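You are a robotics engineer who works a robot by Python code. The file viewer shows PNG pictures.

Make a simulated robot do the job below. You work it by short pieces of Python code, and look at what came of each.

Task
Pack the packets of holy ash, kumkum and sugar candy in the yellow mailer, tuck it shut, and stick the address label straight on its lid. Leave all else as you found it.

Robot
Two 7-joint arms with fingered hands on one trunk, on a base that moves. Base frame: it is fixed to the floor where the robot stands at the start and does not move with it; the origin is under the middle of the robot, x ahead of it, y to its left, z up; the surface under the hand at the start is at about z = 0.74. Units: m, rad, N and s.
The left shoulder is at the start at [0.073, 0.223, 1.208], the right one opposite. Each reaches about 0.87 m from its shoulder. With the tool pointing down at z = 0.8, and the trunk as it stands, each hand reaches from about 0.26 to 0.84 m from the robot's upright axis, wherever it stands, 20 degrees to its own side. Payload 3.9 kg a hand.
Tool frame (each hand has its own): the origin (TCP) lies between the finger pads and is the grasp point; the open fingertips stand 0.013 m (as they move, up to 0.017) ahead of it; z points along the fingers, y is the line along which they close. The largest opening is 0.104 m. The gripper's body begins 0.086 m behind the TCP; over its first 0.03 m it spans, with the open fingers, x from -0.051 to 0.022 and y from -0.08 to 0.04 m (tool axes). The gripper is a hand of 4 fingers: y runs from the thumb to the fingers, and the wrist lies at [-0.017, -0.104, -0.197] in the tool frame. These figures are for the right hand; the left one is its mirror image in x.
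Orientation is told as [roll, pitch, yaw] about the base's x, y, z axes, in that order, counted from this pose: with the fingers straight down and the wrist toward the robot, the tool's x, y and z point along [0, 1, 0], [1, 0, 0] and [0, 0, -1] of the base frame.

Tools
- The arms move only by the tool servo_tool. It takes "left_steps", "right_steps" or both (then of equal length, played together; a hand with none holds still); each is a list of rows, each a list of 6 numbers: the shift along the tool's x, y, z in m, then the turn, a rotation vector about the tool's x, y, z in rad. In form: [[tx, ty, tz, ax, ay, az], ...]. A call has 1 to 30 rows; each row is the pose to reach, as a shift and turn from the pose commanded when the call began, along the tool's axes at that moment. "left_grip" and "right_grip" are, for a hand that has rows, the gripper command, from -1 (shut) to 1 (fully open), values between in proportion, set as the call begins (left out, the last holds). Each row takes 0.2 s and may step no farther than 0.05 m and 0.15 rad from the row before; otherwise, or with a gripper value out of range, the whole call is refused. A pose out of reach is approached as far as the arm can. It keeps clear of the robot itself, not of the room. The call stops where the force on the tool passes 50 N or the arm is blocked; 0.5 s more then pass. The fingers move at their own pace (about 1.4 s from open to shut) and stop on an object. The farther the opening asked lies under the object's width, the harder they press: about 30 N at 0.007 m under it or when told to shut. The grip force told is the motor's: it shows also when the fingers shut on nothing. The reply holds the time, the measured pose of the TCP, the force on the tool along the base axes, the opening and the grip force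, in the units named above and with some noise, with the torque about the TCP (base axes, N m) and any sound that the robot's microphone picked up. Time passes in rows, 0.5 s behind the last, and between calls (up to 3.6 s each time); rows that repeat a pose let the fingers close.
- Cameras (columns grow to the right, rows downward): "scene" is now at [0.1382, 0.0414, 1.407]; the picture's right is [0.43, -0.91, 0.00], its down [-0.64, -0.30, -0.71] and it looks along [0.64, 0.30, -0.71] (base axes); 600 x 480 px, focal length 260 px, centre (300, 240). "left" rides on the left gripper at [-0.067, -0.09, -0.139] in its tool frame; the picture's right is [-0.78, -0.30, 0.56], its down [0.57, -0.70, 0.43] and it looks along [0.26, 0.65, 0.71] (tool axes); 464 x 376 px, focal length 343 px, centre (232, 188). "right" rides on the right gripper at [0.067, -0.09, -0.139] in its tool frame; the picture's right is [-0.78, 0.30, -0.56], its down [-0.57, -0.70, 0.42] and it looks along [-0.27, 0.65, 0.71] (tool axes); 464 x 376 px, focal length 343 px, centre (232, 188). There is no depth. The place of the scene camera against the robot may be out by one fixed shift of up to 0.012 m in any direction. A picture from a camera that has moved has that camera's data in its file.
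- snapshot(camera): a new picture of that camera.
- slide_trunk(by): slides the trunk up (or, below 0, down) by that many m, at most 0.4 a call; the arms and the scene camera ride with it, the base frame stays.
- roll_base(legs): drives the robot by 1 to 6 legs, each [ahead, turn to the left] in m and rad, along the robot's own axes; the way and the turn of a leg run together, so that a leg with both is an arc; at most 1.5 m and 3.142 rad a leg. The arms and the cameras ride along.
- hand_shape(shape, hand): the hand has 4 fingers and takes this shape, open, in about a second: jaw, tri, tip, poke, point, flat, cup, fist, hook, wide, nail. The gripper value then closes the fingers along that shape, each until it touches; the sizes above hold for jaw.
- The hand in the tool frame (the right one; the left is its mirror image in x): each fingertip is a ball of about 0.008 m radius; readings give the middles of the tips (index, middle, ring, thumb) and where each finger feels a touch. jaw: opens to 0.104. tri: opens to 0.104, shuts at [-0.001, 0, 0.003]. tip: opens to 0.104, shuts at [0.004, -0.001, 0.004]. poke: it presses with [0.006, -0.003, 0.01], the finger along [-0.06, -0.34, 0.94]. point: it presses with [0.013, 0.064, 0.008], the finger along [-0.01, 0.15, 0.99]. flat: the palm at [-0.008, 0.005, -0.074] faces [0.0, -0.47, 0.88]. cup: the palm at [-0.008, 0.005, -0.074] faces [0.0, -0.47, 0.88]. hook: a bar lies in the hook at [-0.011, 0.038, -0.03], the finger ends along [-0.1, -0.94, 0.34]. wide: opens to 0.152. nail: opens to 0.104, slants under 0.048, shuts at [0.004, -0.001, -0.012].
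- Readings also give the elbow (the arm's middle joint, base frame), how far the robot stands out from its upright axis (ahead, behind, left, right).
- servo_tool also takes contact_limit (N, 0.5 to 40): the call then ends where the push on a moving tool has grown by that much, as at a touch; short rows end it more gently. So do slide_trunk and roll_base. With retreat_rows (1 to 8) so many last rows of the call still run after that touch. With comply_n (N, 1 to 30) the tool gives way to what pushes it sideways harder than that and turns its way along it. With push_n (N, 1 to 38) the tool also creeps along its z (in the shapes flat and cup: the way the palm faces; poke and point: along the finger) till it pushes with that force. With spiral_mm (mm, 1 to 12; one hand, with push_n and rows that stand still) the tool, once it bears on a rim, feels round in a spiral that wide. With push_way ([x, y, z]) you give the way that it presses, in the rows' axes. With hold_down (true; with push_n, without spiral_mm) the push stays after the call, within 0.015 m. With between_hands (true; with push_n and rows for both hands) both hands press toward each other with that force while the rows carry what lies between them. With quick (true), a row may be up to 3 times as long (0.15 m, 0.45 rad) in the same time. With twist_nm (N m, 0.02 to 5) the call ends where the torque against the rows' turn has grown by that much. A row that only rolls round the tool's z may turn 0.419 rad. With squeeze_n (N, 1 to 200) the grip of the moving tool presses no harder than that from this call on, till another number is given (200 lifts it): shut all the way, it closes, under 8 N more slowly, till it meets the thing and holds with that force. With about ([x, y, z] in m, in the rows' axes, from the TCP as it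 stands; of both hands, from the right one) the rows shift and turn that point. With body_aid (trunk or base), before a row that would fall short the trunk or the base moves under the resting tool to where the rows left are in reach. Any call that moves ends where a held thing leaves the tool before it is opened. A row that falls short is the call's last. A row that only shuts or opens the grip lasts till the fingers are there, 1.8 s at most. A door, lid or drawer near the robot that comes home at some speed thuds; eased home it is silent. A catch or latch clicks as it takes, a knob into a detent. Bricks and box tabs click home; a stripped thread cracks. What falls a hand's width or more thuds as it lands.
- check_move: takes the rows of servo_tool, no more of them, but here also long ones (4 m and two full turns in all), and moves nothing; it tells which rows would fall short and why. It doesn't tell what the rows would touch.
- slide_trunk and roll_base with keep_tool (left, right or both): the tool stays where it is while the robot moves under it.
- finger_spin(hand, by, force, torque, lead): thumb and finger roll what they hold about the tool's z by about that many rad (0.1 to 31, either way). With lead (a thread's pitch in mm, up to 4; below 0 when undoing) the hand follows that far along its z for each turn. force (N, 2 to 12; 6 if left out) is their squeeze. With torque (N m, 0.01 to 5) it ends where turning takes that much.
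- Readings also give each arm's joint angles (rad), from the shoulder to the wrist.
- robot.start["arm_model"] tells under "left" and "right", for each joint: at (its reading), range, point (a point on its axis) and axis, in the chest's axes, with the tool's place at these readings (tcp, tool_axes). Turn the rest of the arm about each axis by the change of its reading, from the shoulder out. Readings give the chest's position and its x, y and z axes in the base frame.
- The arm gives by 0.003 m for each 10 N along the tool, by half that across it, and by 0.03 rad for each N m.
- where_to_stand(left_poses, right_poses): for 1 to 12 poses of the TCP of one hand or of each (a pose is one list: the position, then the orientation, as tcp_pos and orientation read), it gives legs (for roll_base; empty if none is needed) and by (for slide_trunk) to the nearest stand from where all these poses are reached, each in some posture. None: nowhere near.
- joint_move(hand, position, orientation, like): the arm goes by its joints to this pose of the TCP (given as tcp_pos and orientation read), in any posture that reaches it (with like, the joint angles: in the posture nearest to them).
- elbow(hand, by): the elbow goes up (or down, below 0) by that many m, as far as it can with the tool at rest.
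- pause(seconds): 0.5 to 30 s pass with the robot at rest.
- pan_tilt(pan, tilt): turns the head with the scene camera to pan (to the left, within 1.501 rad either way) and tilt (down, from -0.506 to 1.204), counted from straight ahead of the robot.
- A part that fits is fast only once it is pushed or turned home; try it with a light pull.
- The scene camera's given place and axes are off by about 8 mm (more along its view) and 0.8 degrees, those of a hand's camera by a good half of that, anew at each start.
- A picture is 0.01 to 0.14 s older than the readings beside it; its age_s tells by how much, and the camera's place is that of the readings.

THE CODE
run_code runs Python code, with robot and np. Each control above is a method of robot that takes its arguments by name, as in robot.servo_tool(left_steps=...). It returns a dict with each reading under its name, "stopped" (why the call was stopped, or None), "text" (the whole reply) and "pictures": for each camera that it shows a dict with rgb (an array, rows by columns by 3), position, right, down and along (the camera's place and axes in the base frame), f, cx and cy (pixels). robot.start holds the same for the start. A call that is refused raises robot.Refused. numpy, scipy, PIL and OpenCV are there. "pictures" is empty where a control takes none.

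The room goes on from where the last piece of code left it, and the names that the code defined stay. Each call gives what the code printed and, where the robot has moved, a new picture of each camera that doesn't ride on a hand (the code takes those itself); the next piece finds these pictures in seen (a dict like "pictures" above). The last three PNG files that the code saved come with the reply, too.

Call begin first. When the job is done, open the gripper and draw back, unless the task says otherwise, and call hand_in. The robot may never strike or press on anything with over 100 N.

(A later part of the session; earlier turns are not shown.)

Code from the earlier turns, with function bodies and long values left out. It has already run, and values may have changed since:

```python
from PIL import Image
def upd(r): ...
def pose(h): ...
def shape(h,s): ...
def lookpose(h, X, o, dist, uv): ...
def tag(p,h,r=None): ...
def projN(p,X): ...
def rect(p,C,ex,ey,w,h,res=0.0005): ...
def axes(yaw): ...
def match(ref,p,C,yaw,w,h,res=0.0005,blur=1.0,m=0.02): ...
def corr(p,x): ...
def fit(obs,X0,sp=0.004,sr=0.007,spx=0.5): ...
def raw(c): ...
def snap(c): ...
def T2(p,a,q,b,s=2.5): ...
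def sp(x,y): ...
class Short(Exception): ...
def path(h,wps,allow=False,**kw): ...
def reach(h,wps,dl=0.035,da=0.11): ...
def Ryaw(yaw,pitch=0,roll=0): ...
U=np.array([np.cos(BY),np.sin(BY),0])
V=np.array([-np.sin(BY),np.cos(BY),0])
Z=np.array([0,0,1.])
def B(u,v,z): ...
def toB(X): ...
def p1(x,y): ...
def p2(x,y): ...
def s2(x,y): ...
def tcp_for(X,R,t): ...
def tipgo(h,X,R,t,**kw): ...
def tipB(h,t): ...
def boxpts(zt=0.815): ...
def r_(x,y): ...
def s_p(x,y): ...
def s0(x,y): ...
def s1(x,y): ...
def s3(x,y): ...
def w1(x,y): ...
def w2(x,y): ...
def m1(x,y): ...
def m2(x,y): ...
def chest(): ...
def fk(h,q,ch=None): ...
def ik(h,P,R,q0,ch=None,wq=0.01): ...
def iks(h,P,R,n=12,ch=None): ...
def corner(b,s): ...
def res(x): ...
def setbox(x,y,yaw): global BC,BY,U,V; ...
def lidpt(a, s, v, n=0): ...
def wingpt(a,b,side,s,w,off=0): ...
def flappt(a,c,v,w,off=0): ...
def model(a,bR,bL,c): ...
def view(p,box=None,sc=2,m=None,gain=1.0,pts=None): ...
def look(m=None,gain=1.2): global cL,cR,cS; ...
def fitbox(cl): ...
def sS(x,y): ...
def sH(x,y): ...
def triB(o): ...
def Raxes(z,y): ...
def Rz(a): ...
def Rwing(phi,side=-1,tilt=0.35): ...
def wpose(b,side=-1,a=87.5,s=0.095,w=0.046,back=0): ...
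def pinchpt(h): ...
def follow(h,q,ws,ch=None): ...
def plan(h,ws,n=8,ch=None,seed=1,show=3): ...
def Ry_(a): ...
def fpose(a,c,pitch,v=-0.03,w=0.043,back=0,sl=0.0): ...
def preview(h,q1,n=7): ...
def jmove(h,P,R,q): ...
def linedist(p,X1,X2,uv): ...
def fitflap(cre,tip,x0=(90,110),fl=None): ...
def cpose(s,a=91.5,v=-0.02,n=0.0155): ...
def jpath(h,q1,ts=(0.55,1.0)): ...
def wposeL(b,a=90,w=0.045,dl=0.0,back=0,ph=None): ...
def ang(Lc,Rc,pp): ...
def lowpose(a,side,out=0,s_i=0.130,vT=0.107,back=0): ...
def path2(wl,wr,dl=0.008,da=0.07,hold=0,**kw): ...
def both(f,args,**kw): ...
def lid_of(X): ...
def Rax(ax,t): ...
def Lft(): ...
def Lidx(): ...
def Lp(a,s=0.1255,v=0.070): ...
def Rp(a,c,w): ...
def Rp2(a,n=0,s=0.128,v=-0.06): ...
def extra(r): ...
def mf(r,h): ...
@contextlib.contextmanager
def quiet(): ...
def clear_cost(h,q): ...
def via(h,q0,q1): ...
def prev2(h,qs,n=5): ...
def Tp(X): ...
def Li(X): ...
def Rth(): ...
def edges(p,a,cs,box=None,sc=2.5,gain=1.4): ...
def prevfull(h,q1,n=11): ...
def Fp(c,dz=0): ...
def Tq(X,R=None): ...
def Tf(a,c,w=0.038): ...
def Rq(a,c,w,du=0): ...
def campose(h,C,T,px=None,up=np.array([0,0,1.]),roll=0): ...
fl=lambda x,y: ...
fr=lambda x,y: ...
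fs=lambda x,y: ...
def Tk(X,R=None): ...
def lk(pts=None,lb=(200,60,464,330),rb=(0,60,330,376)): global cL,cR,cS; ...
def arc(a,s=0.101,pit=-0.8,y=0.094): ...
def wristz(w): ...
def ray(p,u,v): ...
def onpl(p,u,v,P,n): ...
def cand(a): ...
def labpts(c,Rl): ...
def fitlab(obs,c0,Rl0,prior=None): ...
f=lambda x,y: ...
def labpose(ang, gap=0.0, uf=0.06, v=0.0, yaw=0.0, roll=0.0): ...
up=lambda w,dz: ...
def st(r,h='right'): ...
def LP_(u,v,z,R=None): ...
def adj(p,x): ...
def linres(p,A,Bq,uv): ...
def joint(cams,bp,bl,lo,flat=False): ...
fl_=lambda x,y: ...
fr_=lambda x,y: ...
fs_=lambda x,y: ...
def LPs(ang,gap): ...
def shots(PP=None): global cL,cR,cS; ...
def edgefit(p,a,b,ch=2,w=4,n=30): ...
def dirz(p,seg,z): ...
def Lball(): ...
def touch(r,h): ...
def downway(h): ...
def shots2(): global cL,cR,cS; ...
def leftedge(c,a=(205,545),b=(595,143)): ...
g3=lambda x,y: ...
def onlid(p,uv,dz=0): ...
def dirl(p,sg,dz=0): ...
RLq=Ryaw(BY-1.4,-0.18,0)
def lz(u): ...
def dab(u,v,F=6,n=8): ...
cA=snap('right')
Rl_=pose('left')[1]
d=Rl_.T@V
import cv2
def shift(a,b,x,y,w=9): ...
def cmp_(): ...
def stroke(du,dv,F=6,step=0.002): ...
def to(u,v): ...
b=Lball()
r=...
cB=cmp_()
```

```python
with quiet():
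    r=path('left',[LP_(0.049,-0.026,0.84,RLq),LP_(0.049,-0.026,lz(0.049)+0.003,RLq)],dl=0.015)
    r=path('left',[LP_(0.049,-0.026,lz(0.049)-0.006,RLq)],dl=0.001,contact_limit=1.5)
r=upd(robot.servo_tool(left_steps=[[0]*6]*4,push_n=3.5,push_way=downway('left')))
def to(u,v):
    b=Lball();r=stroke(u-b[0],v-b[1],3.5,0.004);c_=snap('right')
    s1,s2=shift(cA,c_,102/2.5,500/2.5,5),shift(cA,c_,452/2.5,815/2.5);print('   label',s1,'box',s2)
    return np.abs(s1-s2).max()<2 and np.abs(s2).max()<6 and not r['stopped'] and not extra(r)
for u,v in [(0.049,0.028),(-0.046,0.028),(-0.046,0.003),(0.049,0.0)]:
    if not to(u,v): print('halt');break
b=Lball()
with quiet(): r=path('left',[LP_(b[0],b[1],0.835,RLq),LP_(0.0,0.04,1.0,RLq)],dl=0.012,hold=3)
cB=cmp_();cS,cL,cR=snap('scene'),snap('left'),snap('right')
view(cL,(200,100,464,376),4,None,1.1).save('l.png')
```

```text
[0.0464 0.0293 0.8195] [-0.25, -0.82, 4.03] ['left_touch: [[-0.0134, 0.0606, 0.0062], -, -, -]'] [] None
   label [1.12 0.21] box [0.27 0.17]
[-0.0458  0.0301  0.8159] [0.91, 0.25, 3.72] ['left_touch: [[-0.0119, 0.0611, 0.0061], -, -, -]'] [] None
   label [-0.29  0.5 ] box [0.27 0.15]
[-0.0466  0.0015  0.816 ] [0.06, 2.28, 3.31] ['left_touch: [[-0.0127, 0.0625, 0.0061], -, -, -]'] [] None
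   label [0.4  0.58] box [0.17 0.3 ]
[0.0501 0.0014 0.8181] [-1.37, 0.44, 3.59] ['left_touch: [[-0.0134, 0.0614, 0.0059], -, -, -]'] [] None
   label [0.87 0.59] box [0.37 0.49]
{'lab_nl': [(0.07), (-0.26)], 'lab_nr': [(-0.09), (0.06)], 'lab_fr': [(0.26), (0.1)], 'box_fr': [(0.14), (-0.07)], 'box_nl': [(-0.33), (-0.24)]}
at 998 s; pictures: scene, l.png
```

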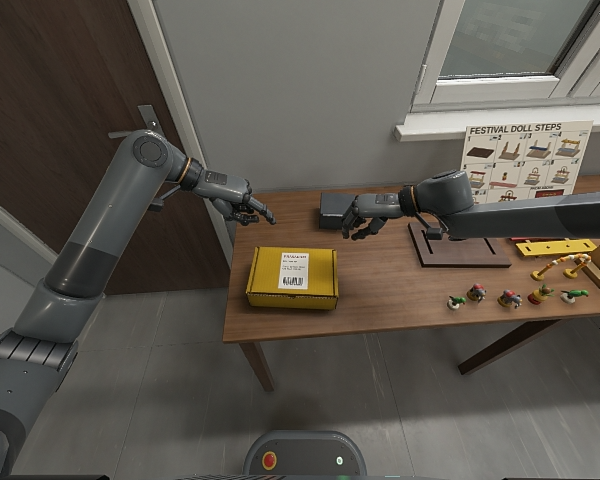

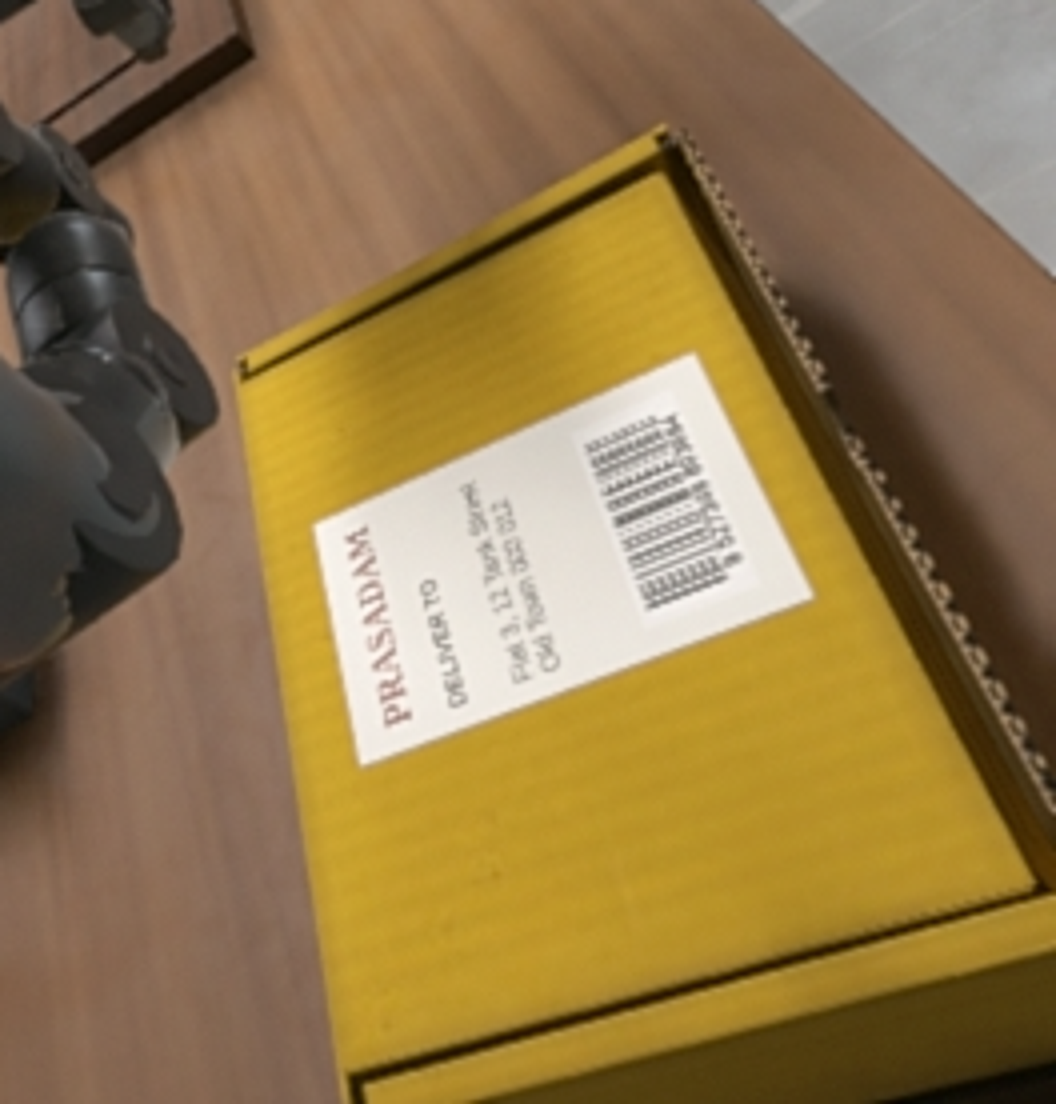

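```python
g4=lambda x,y:np.array([200+x/4,100+y/4])
print('label far ',dirl(cL,edgefit(cL,g4(313,526),g4(361,768),w=3)))
print('hinge     ',dirl(cL,edgefit(cL,g4(238,400),g4(336,1070),ch=[0,1,-1],w=3)))
print('label near',dirl(cL,edgefit(cL,g4(694,351),g4(814,600),w=3)))
print('lid front ',dirl(cL,edgefit(cL,g4(665,175),g4(1036,882),ch=0,w=2)))
print('label left',dirl(cL,edgefit(cL,g4(814,600),g4(361,768),w=3)))
print('label rgt ',dirl(cL,edgefit(cL,g4(694,351),g4(313,526),w=3)))
eu=(U+Z*0.045);eu/=np.linalg.norm(eu)
im,_=rect(cL,B(0,0,0.8118),-V,-eu,0.27,0.19,0.00025);Image.fromarray(im).save('l.png')
wl=[(pose('left')[0]+np.array([-0.12,0.12,0.04]),pose('left')[1])]
wr=[(pose('right')[0]+np.array([-0.14,-0.08,0.09]),pose('right')[1])]
for h,w in (('left',wl),('right',wr)):
    if reach(h,w):
        with quiet(): r=path(h,w,dl=0.02)
        st(r,h)
with quiet():
    r=shape('left','jaw');r=shape('right','jaw')
r=upd(robot.pause(seconds=20));print(r['left_grip_width'],r['right_grip_width'],extra(r))
cS=snap('scene');view(cS,(190,130,600,360),3.2,None,1.15).save('s.png')
view(robot.start['pictures']['scene'],None,2,None,1.15).save('r.png')
print(fitbox([(cS,(1,1,1),fs_(220,131)),(cS,(1,-1,1),fs_(1115,167)),(cS,(-1,1,1),fs_(118,632)),(cS,(-1,-1,1),fs_(1137,680))]))
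```

```text
label far  (array([ 0.0587, -0.0371,  0.8144]), array([0.0582, 0.0391, 0.8144]), 90.34, 0.08)
hinge      (array([ 0.0761, -0.0968,  0.8152]), array([0.0766, 0.1053, 0.8152]), 89.87, 0.06)
label near (array([-0.0552, -0.0389,  0.8093]), array([-0.0554,  0.0383,  0.8093]), 90.16, 0.03)
lid front  (array([-0.0686, -0.102 ,  0.8087]), array([-0.068 ,  0.1055,  0.8087]), 89.81, 0.07)
label left (array([-0.0551,  0.0379,  0.8093]), array([0.058 , 0.039 , 0.8144]), 0.55, 0.05)
label rgt  (array([-0.0552, -0.0387,  0.8093]), array([ 0.0588, -0.0374,  0.8144]), 0.64, 0.05)
left every row is in reach
left [-0.1117  0.2267  1.0268] [ 0.002 -0.172 -1.359] F [0.7, -0.1, 0.2] w 0.096 0.0 None []
right every row is in reach
right [-0.1119 -0.2172  1.0179] [ 0.046 -0.355  1.378] F [-1.5, 0.5, 0.4] w 0.0069 0.0 None []
0.1011 0.1014 []
[0.5864 0.2167 0.0344] [ 1.4  0.4 -1.1 -0.   0.9  0.3 -1.1 -0.1]
[0.5864 0.2167 0.0344]
at 1025 s; pictures: scene, l.png, s.png, r.png
```

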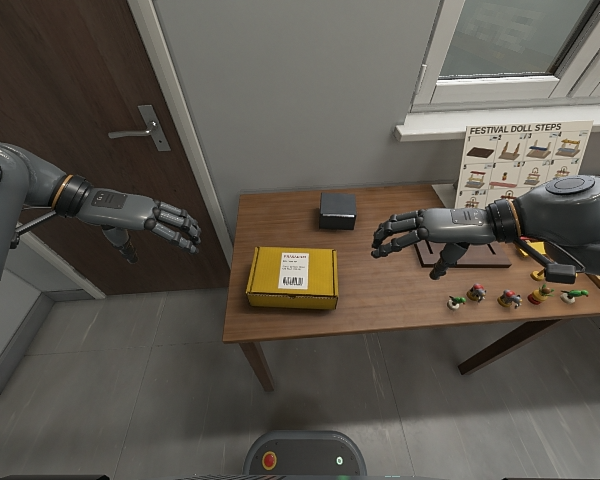

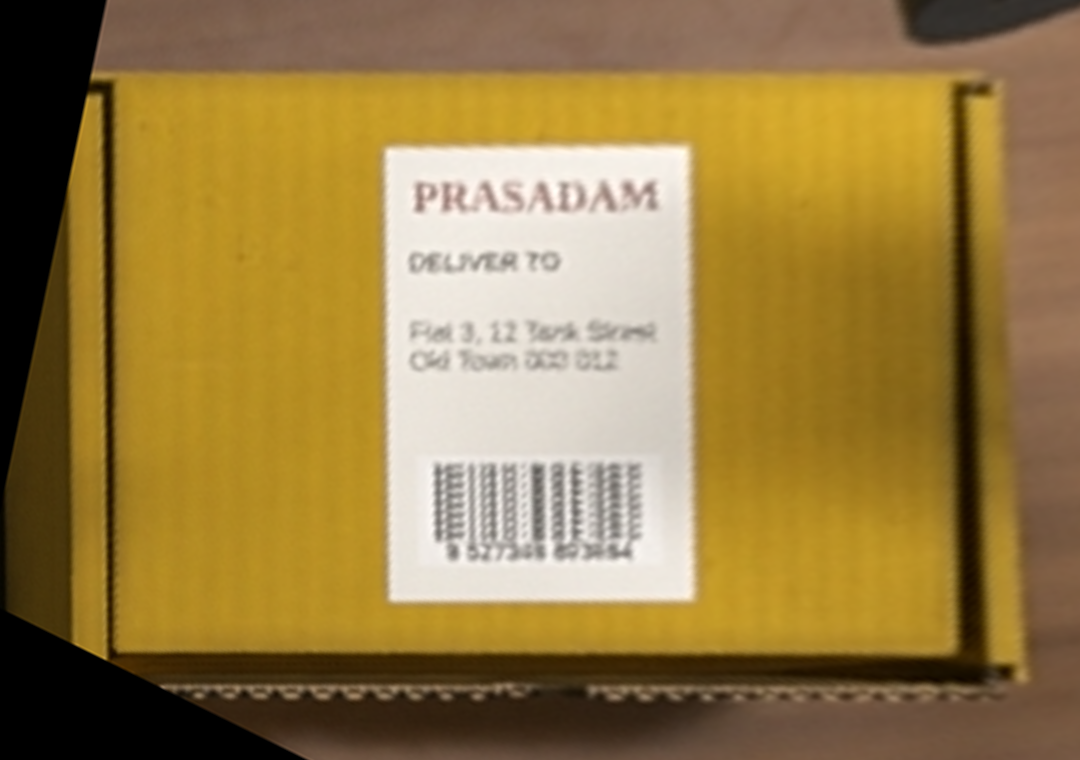

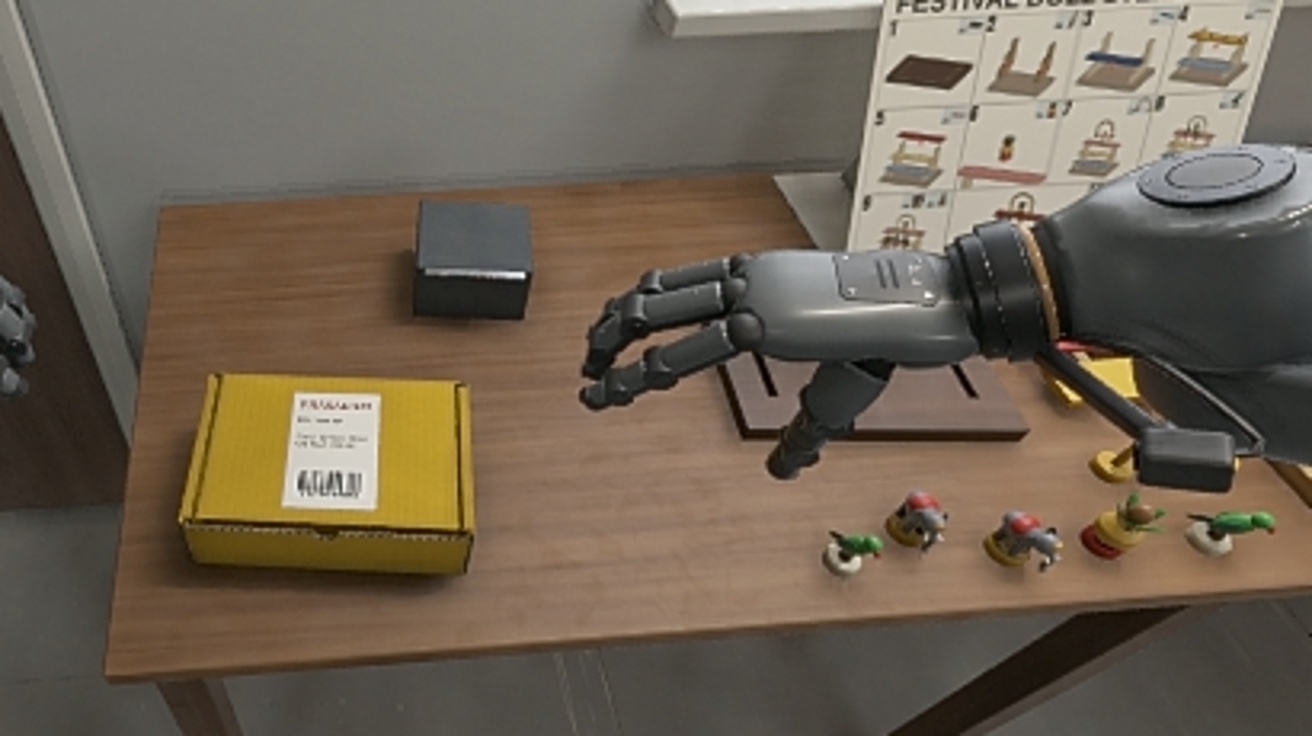

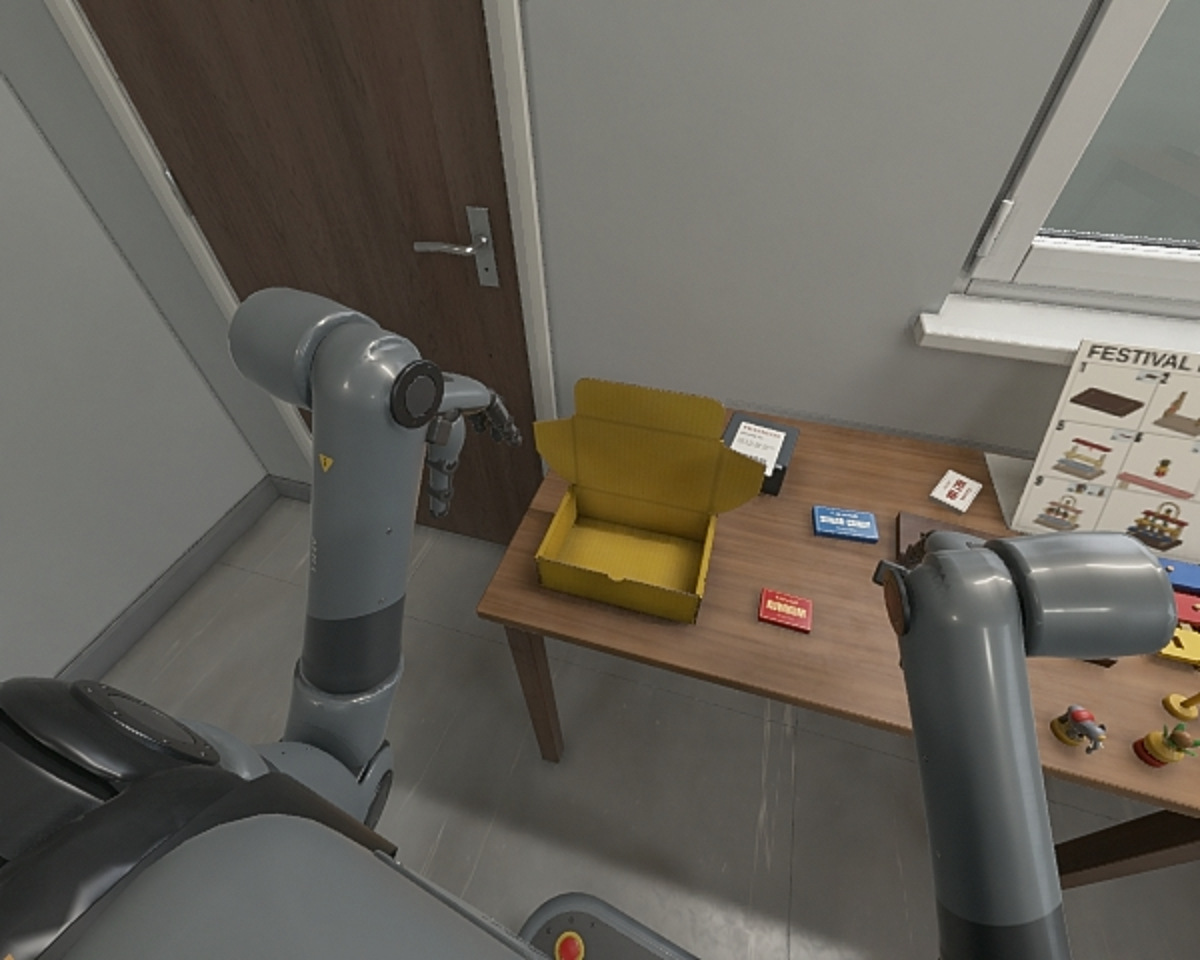

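Request:
hand_in()

```text
Handed in.
```

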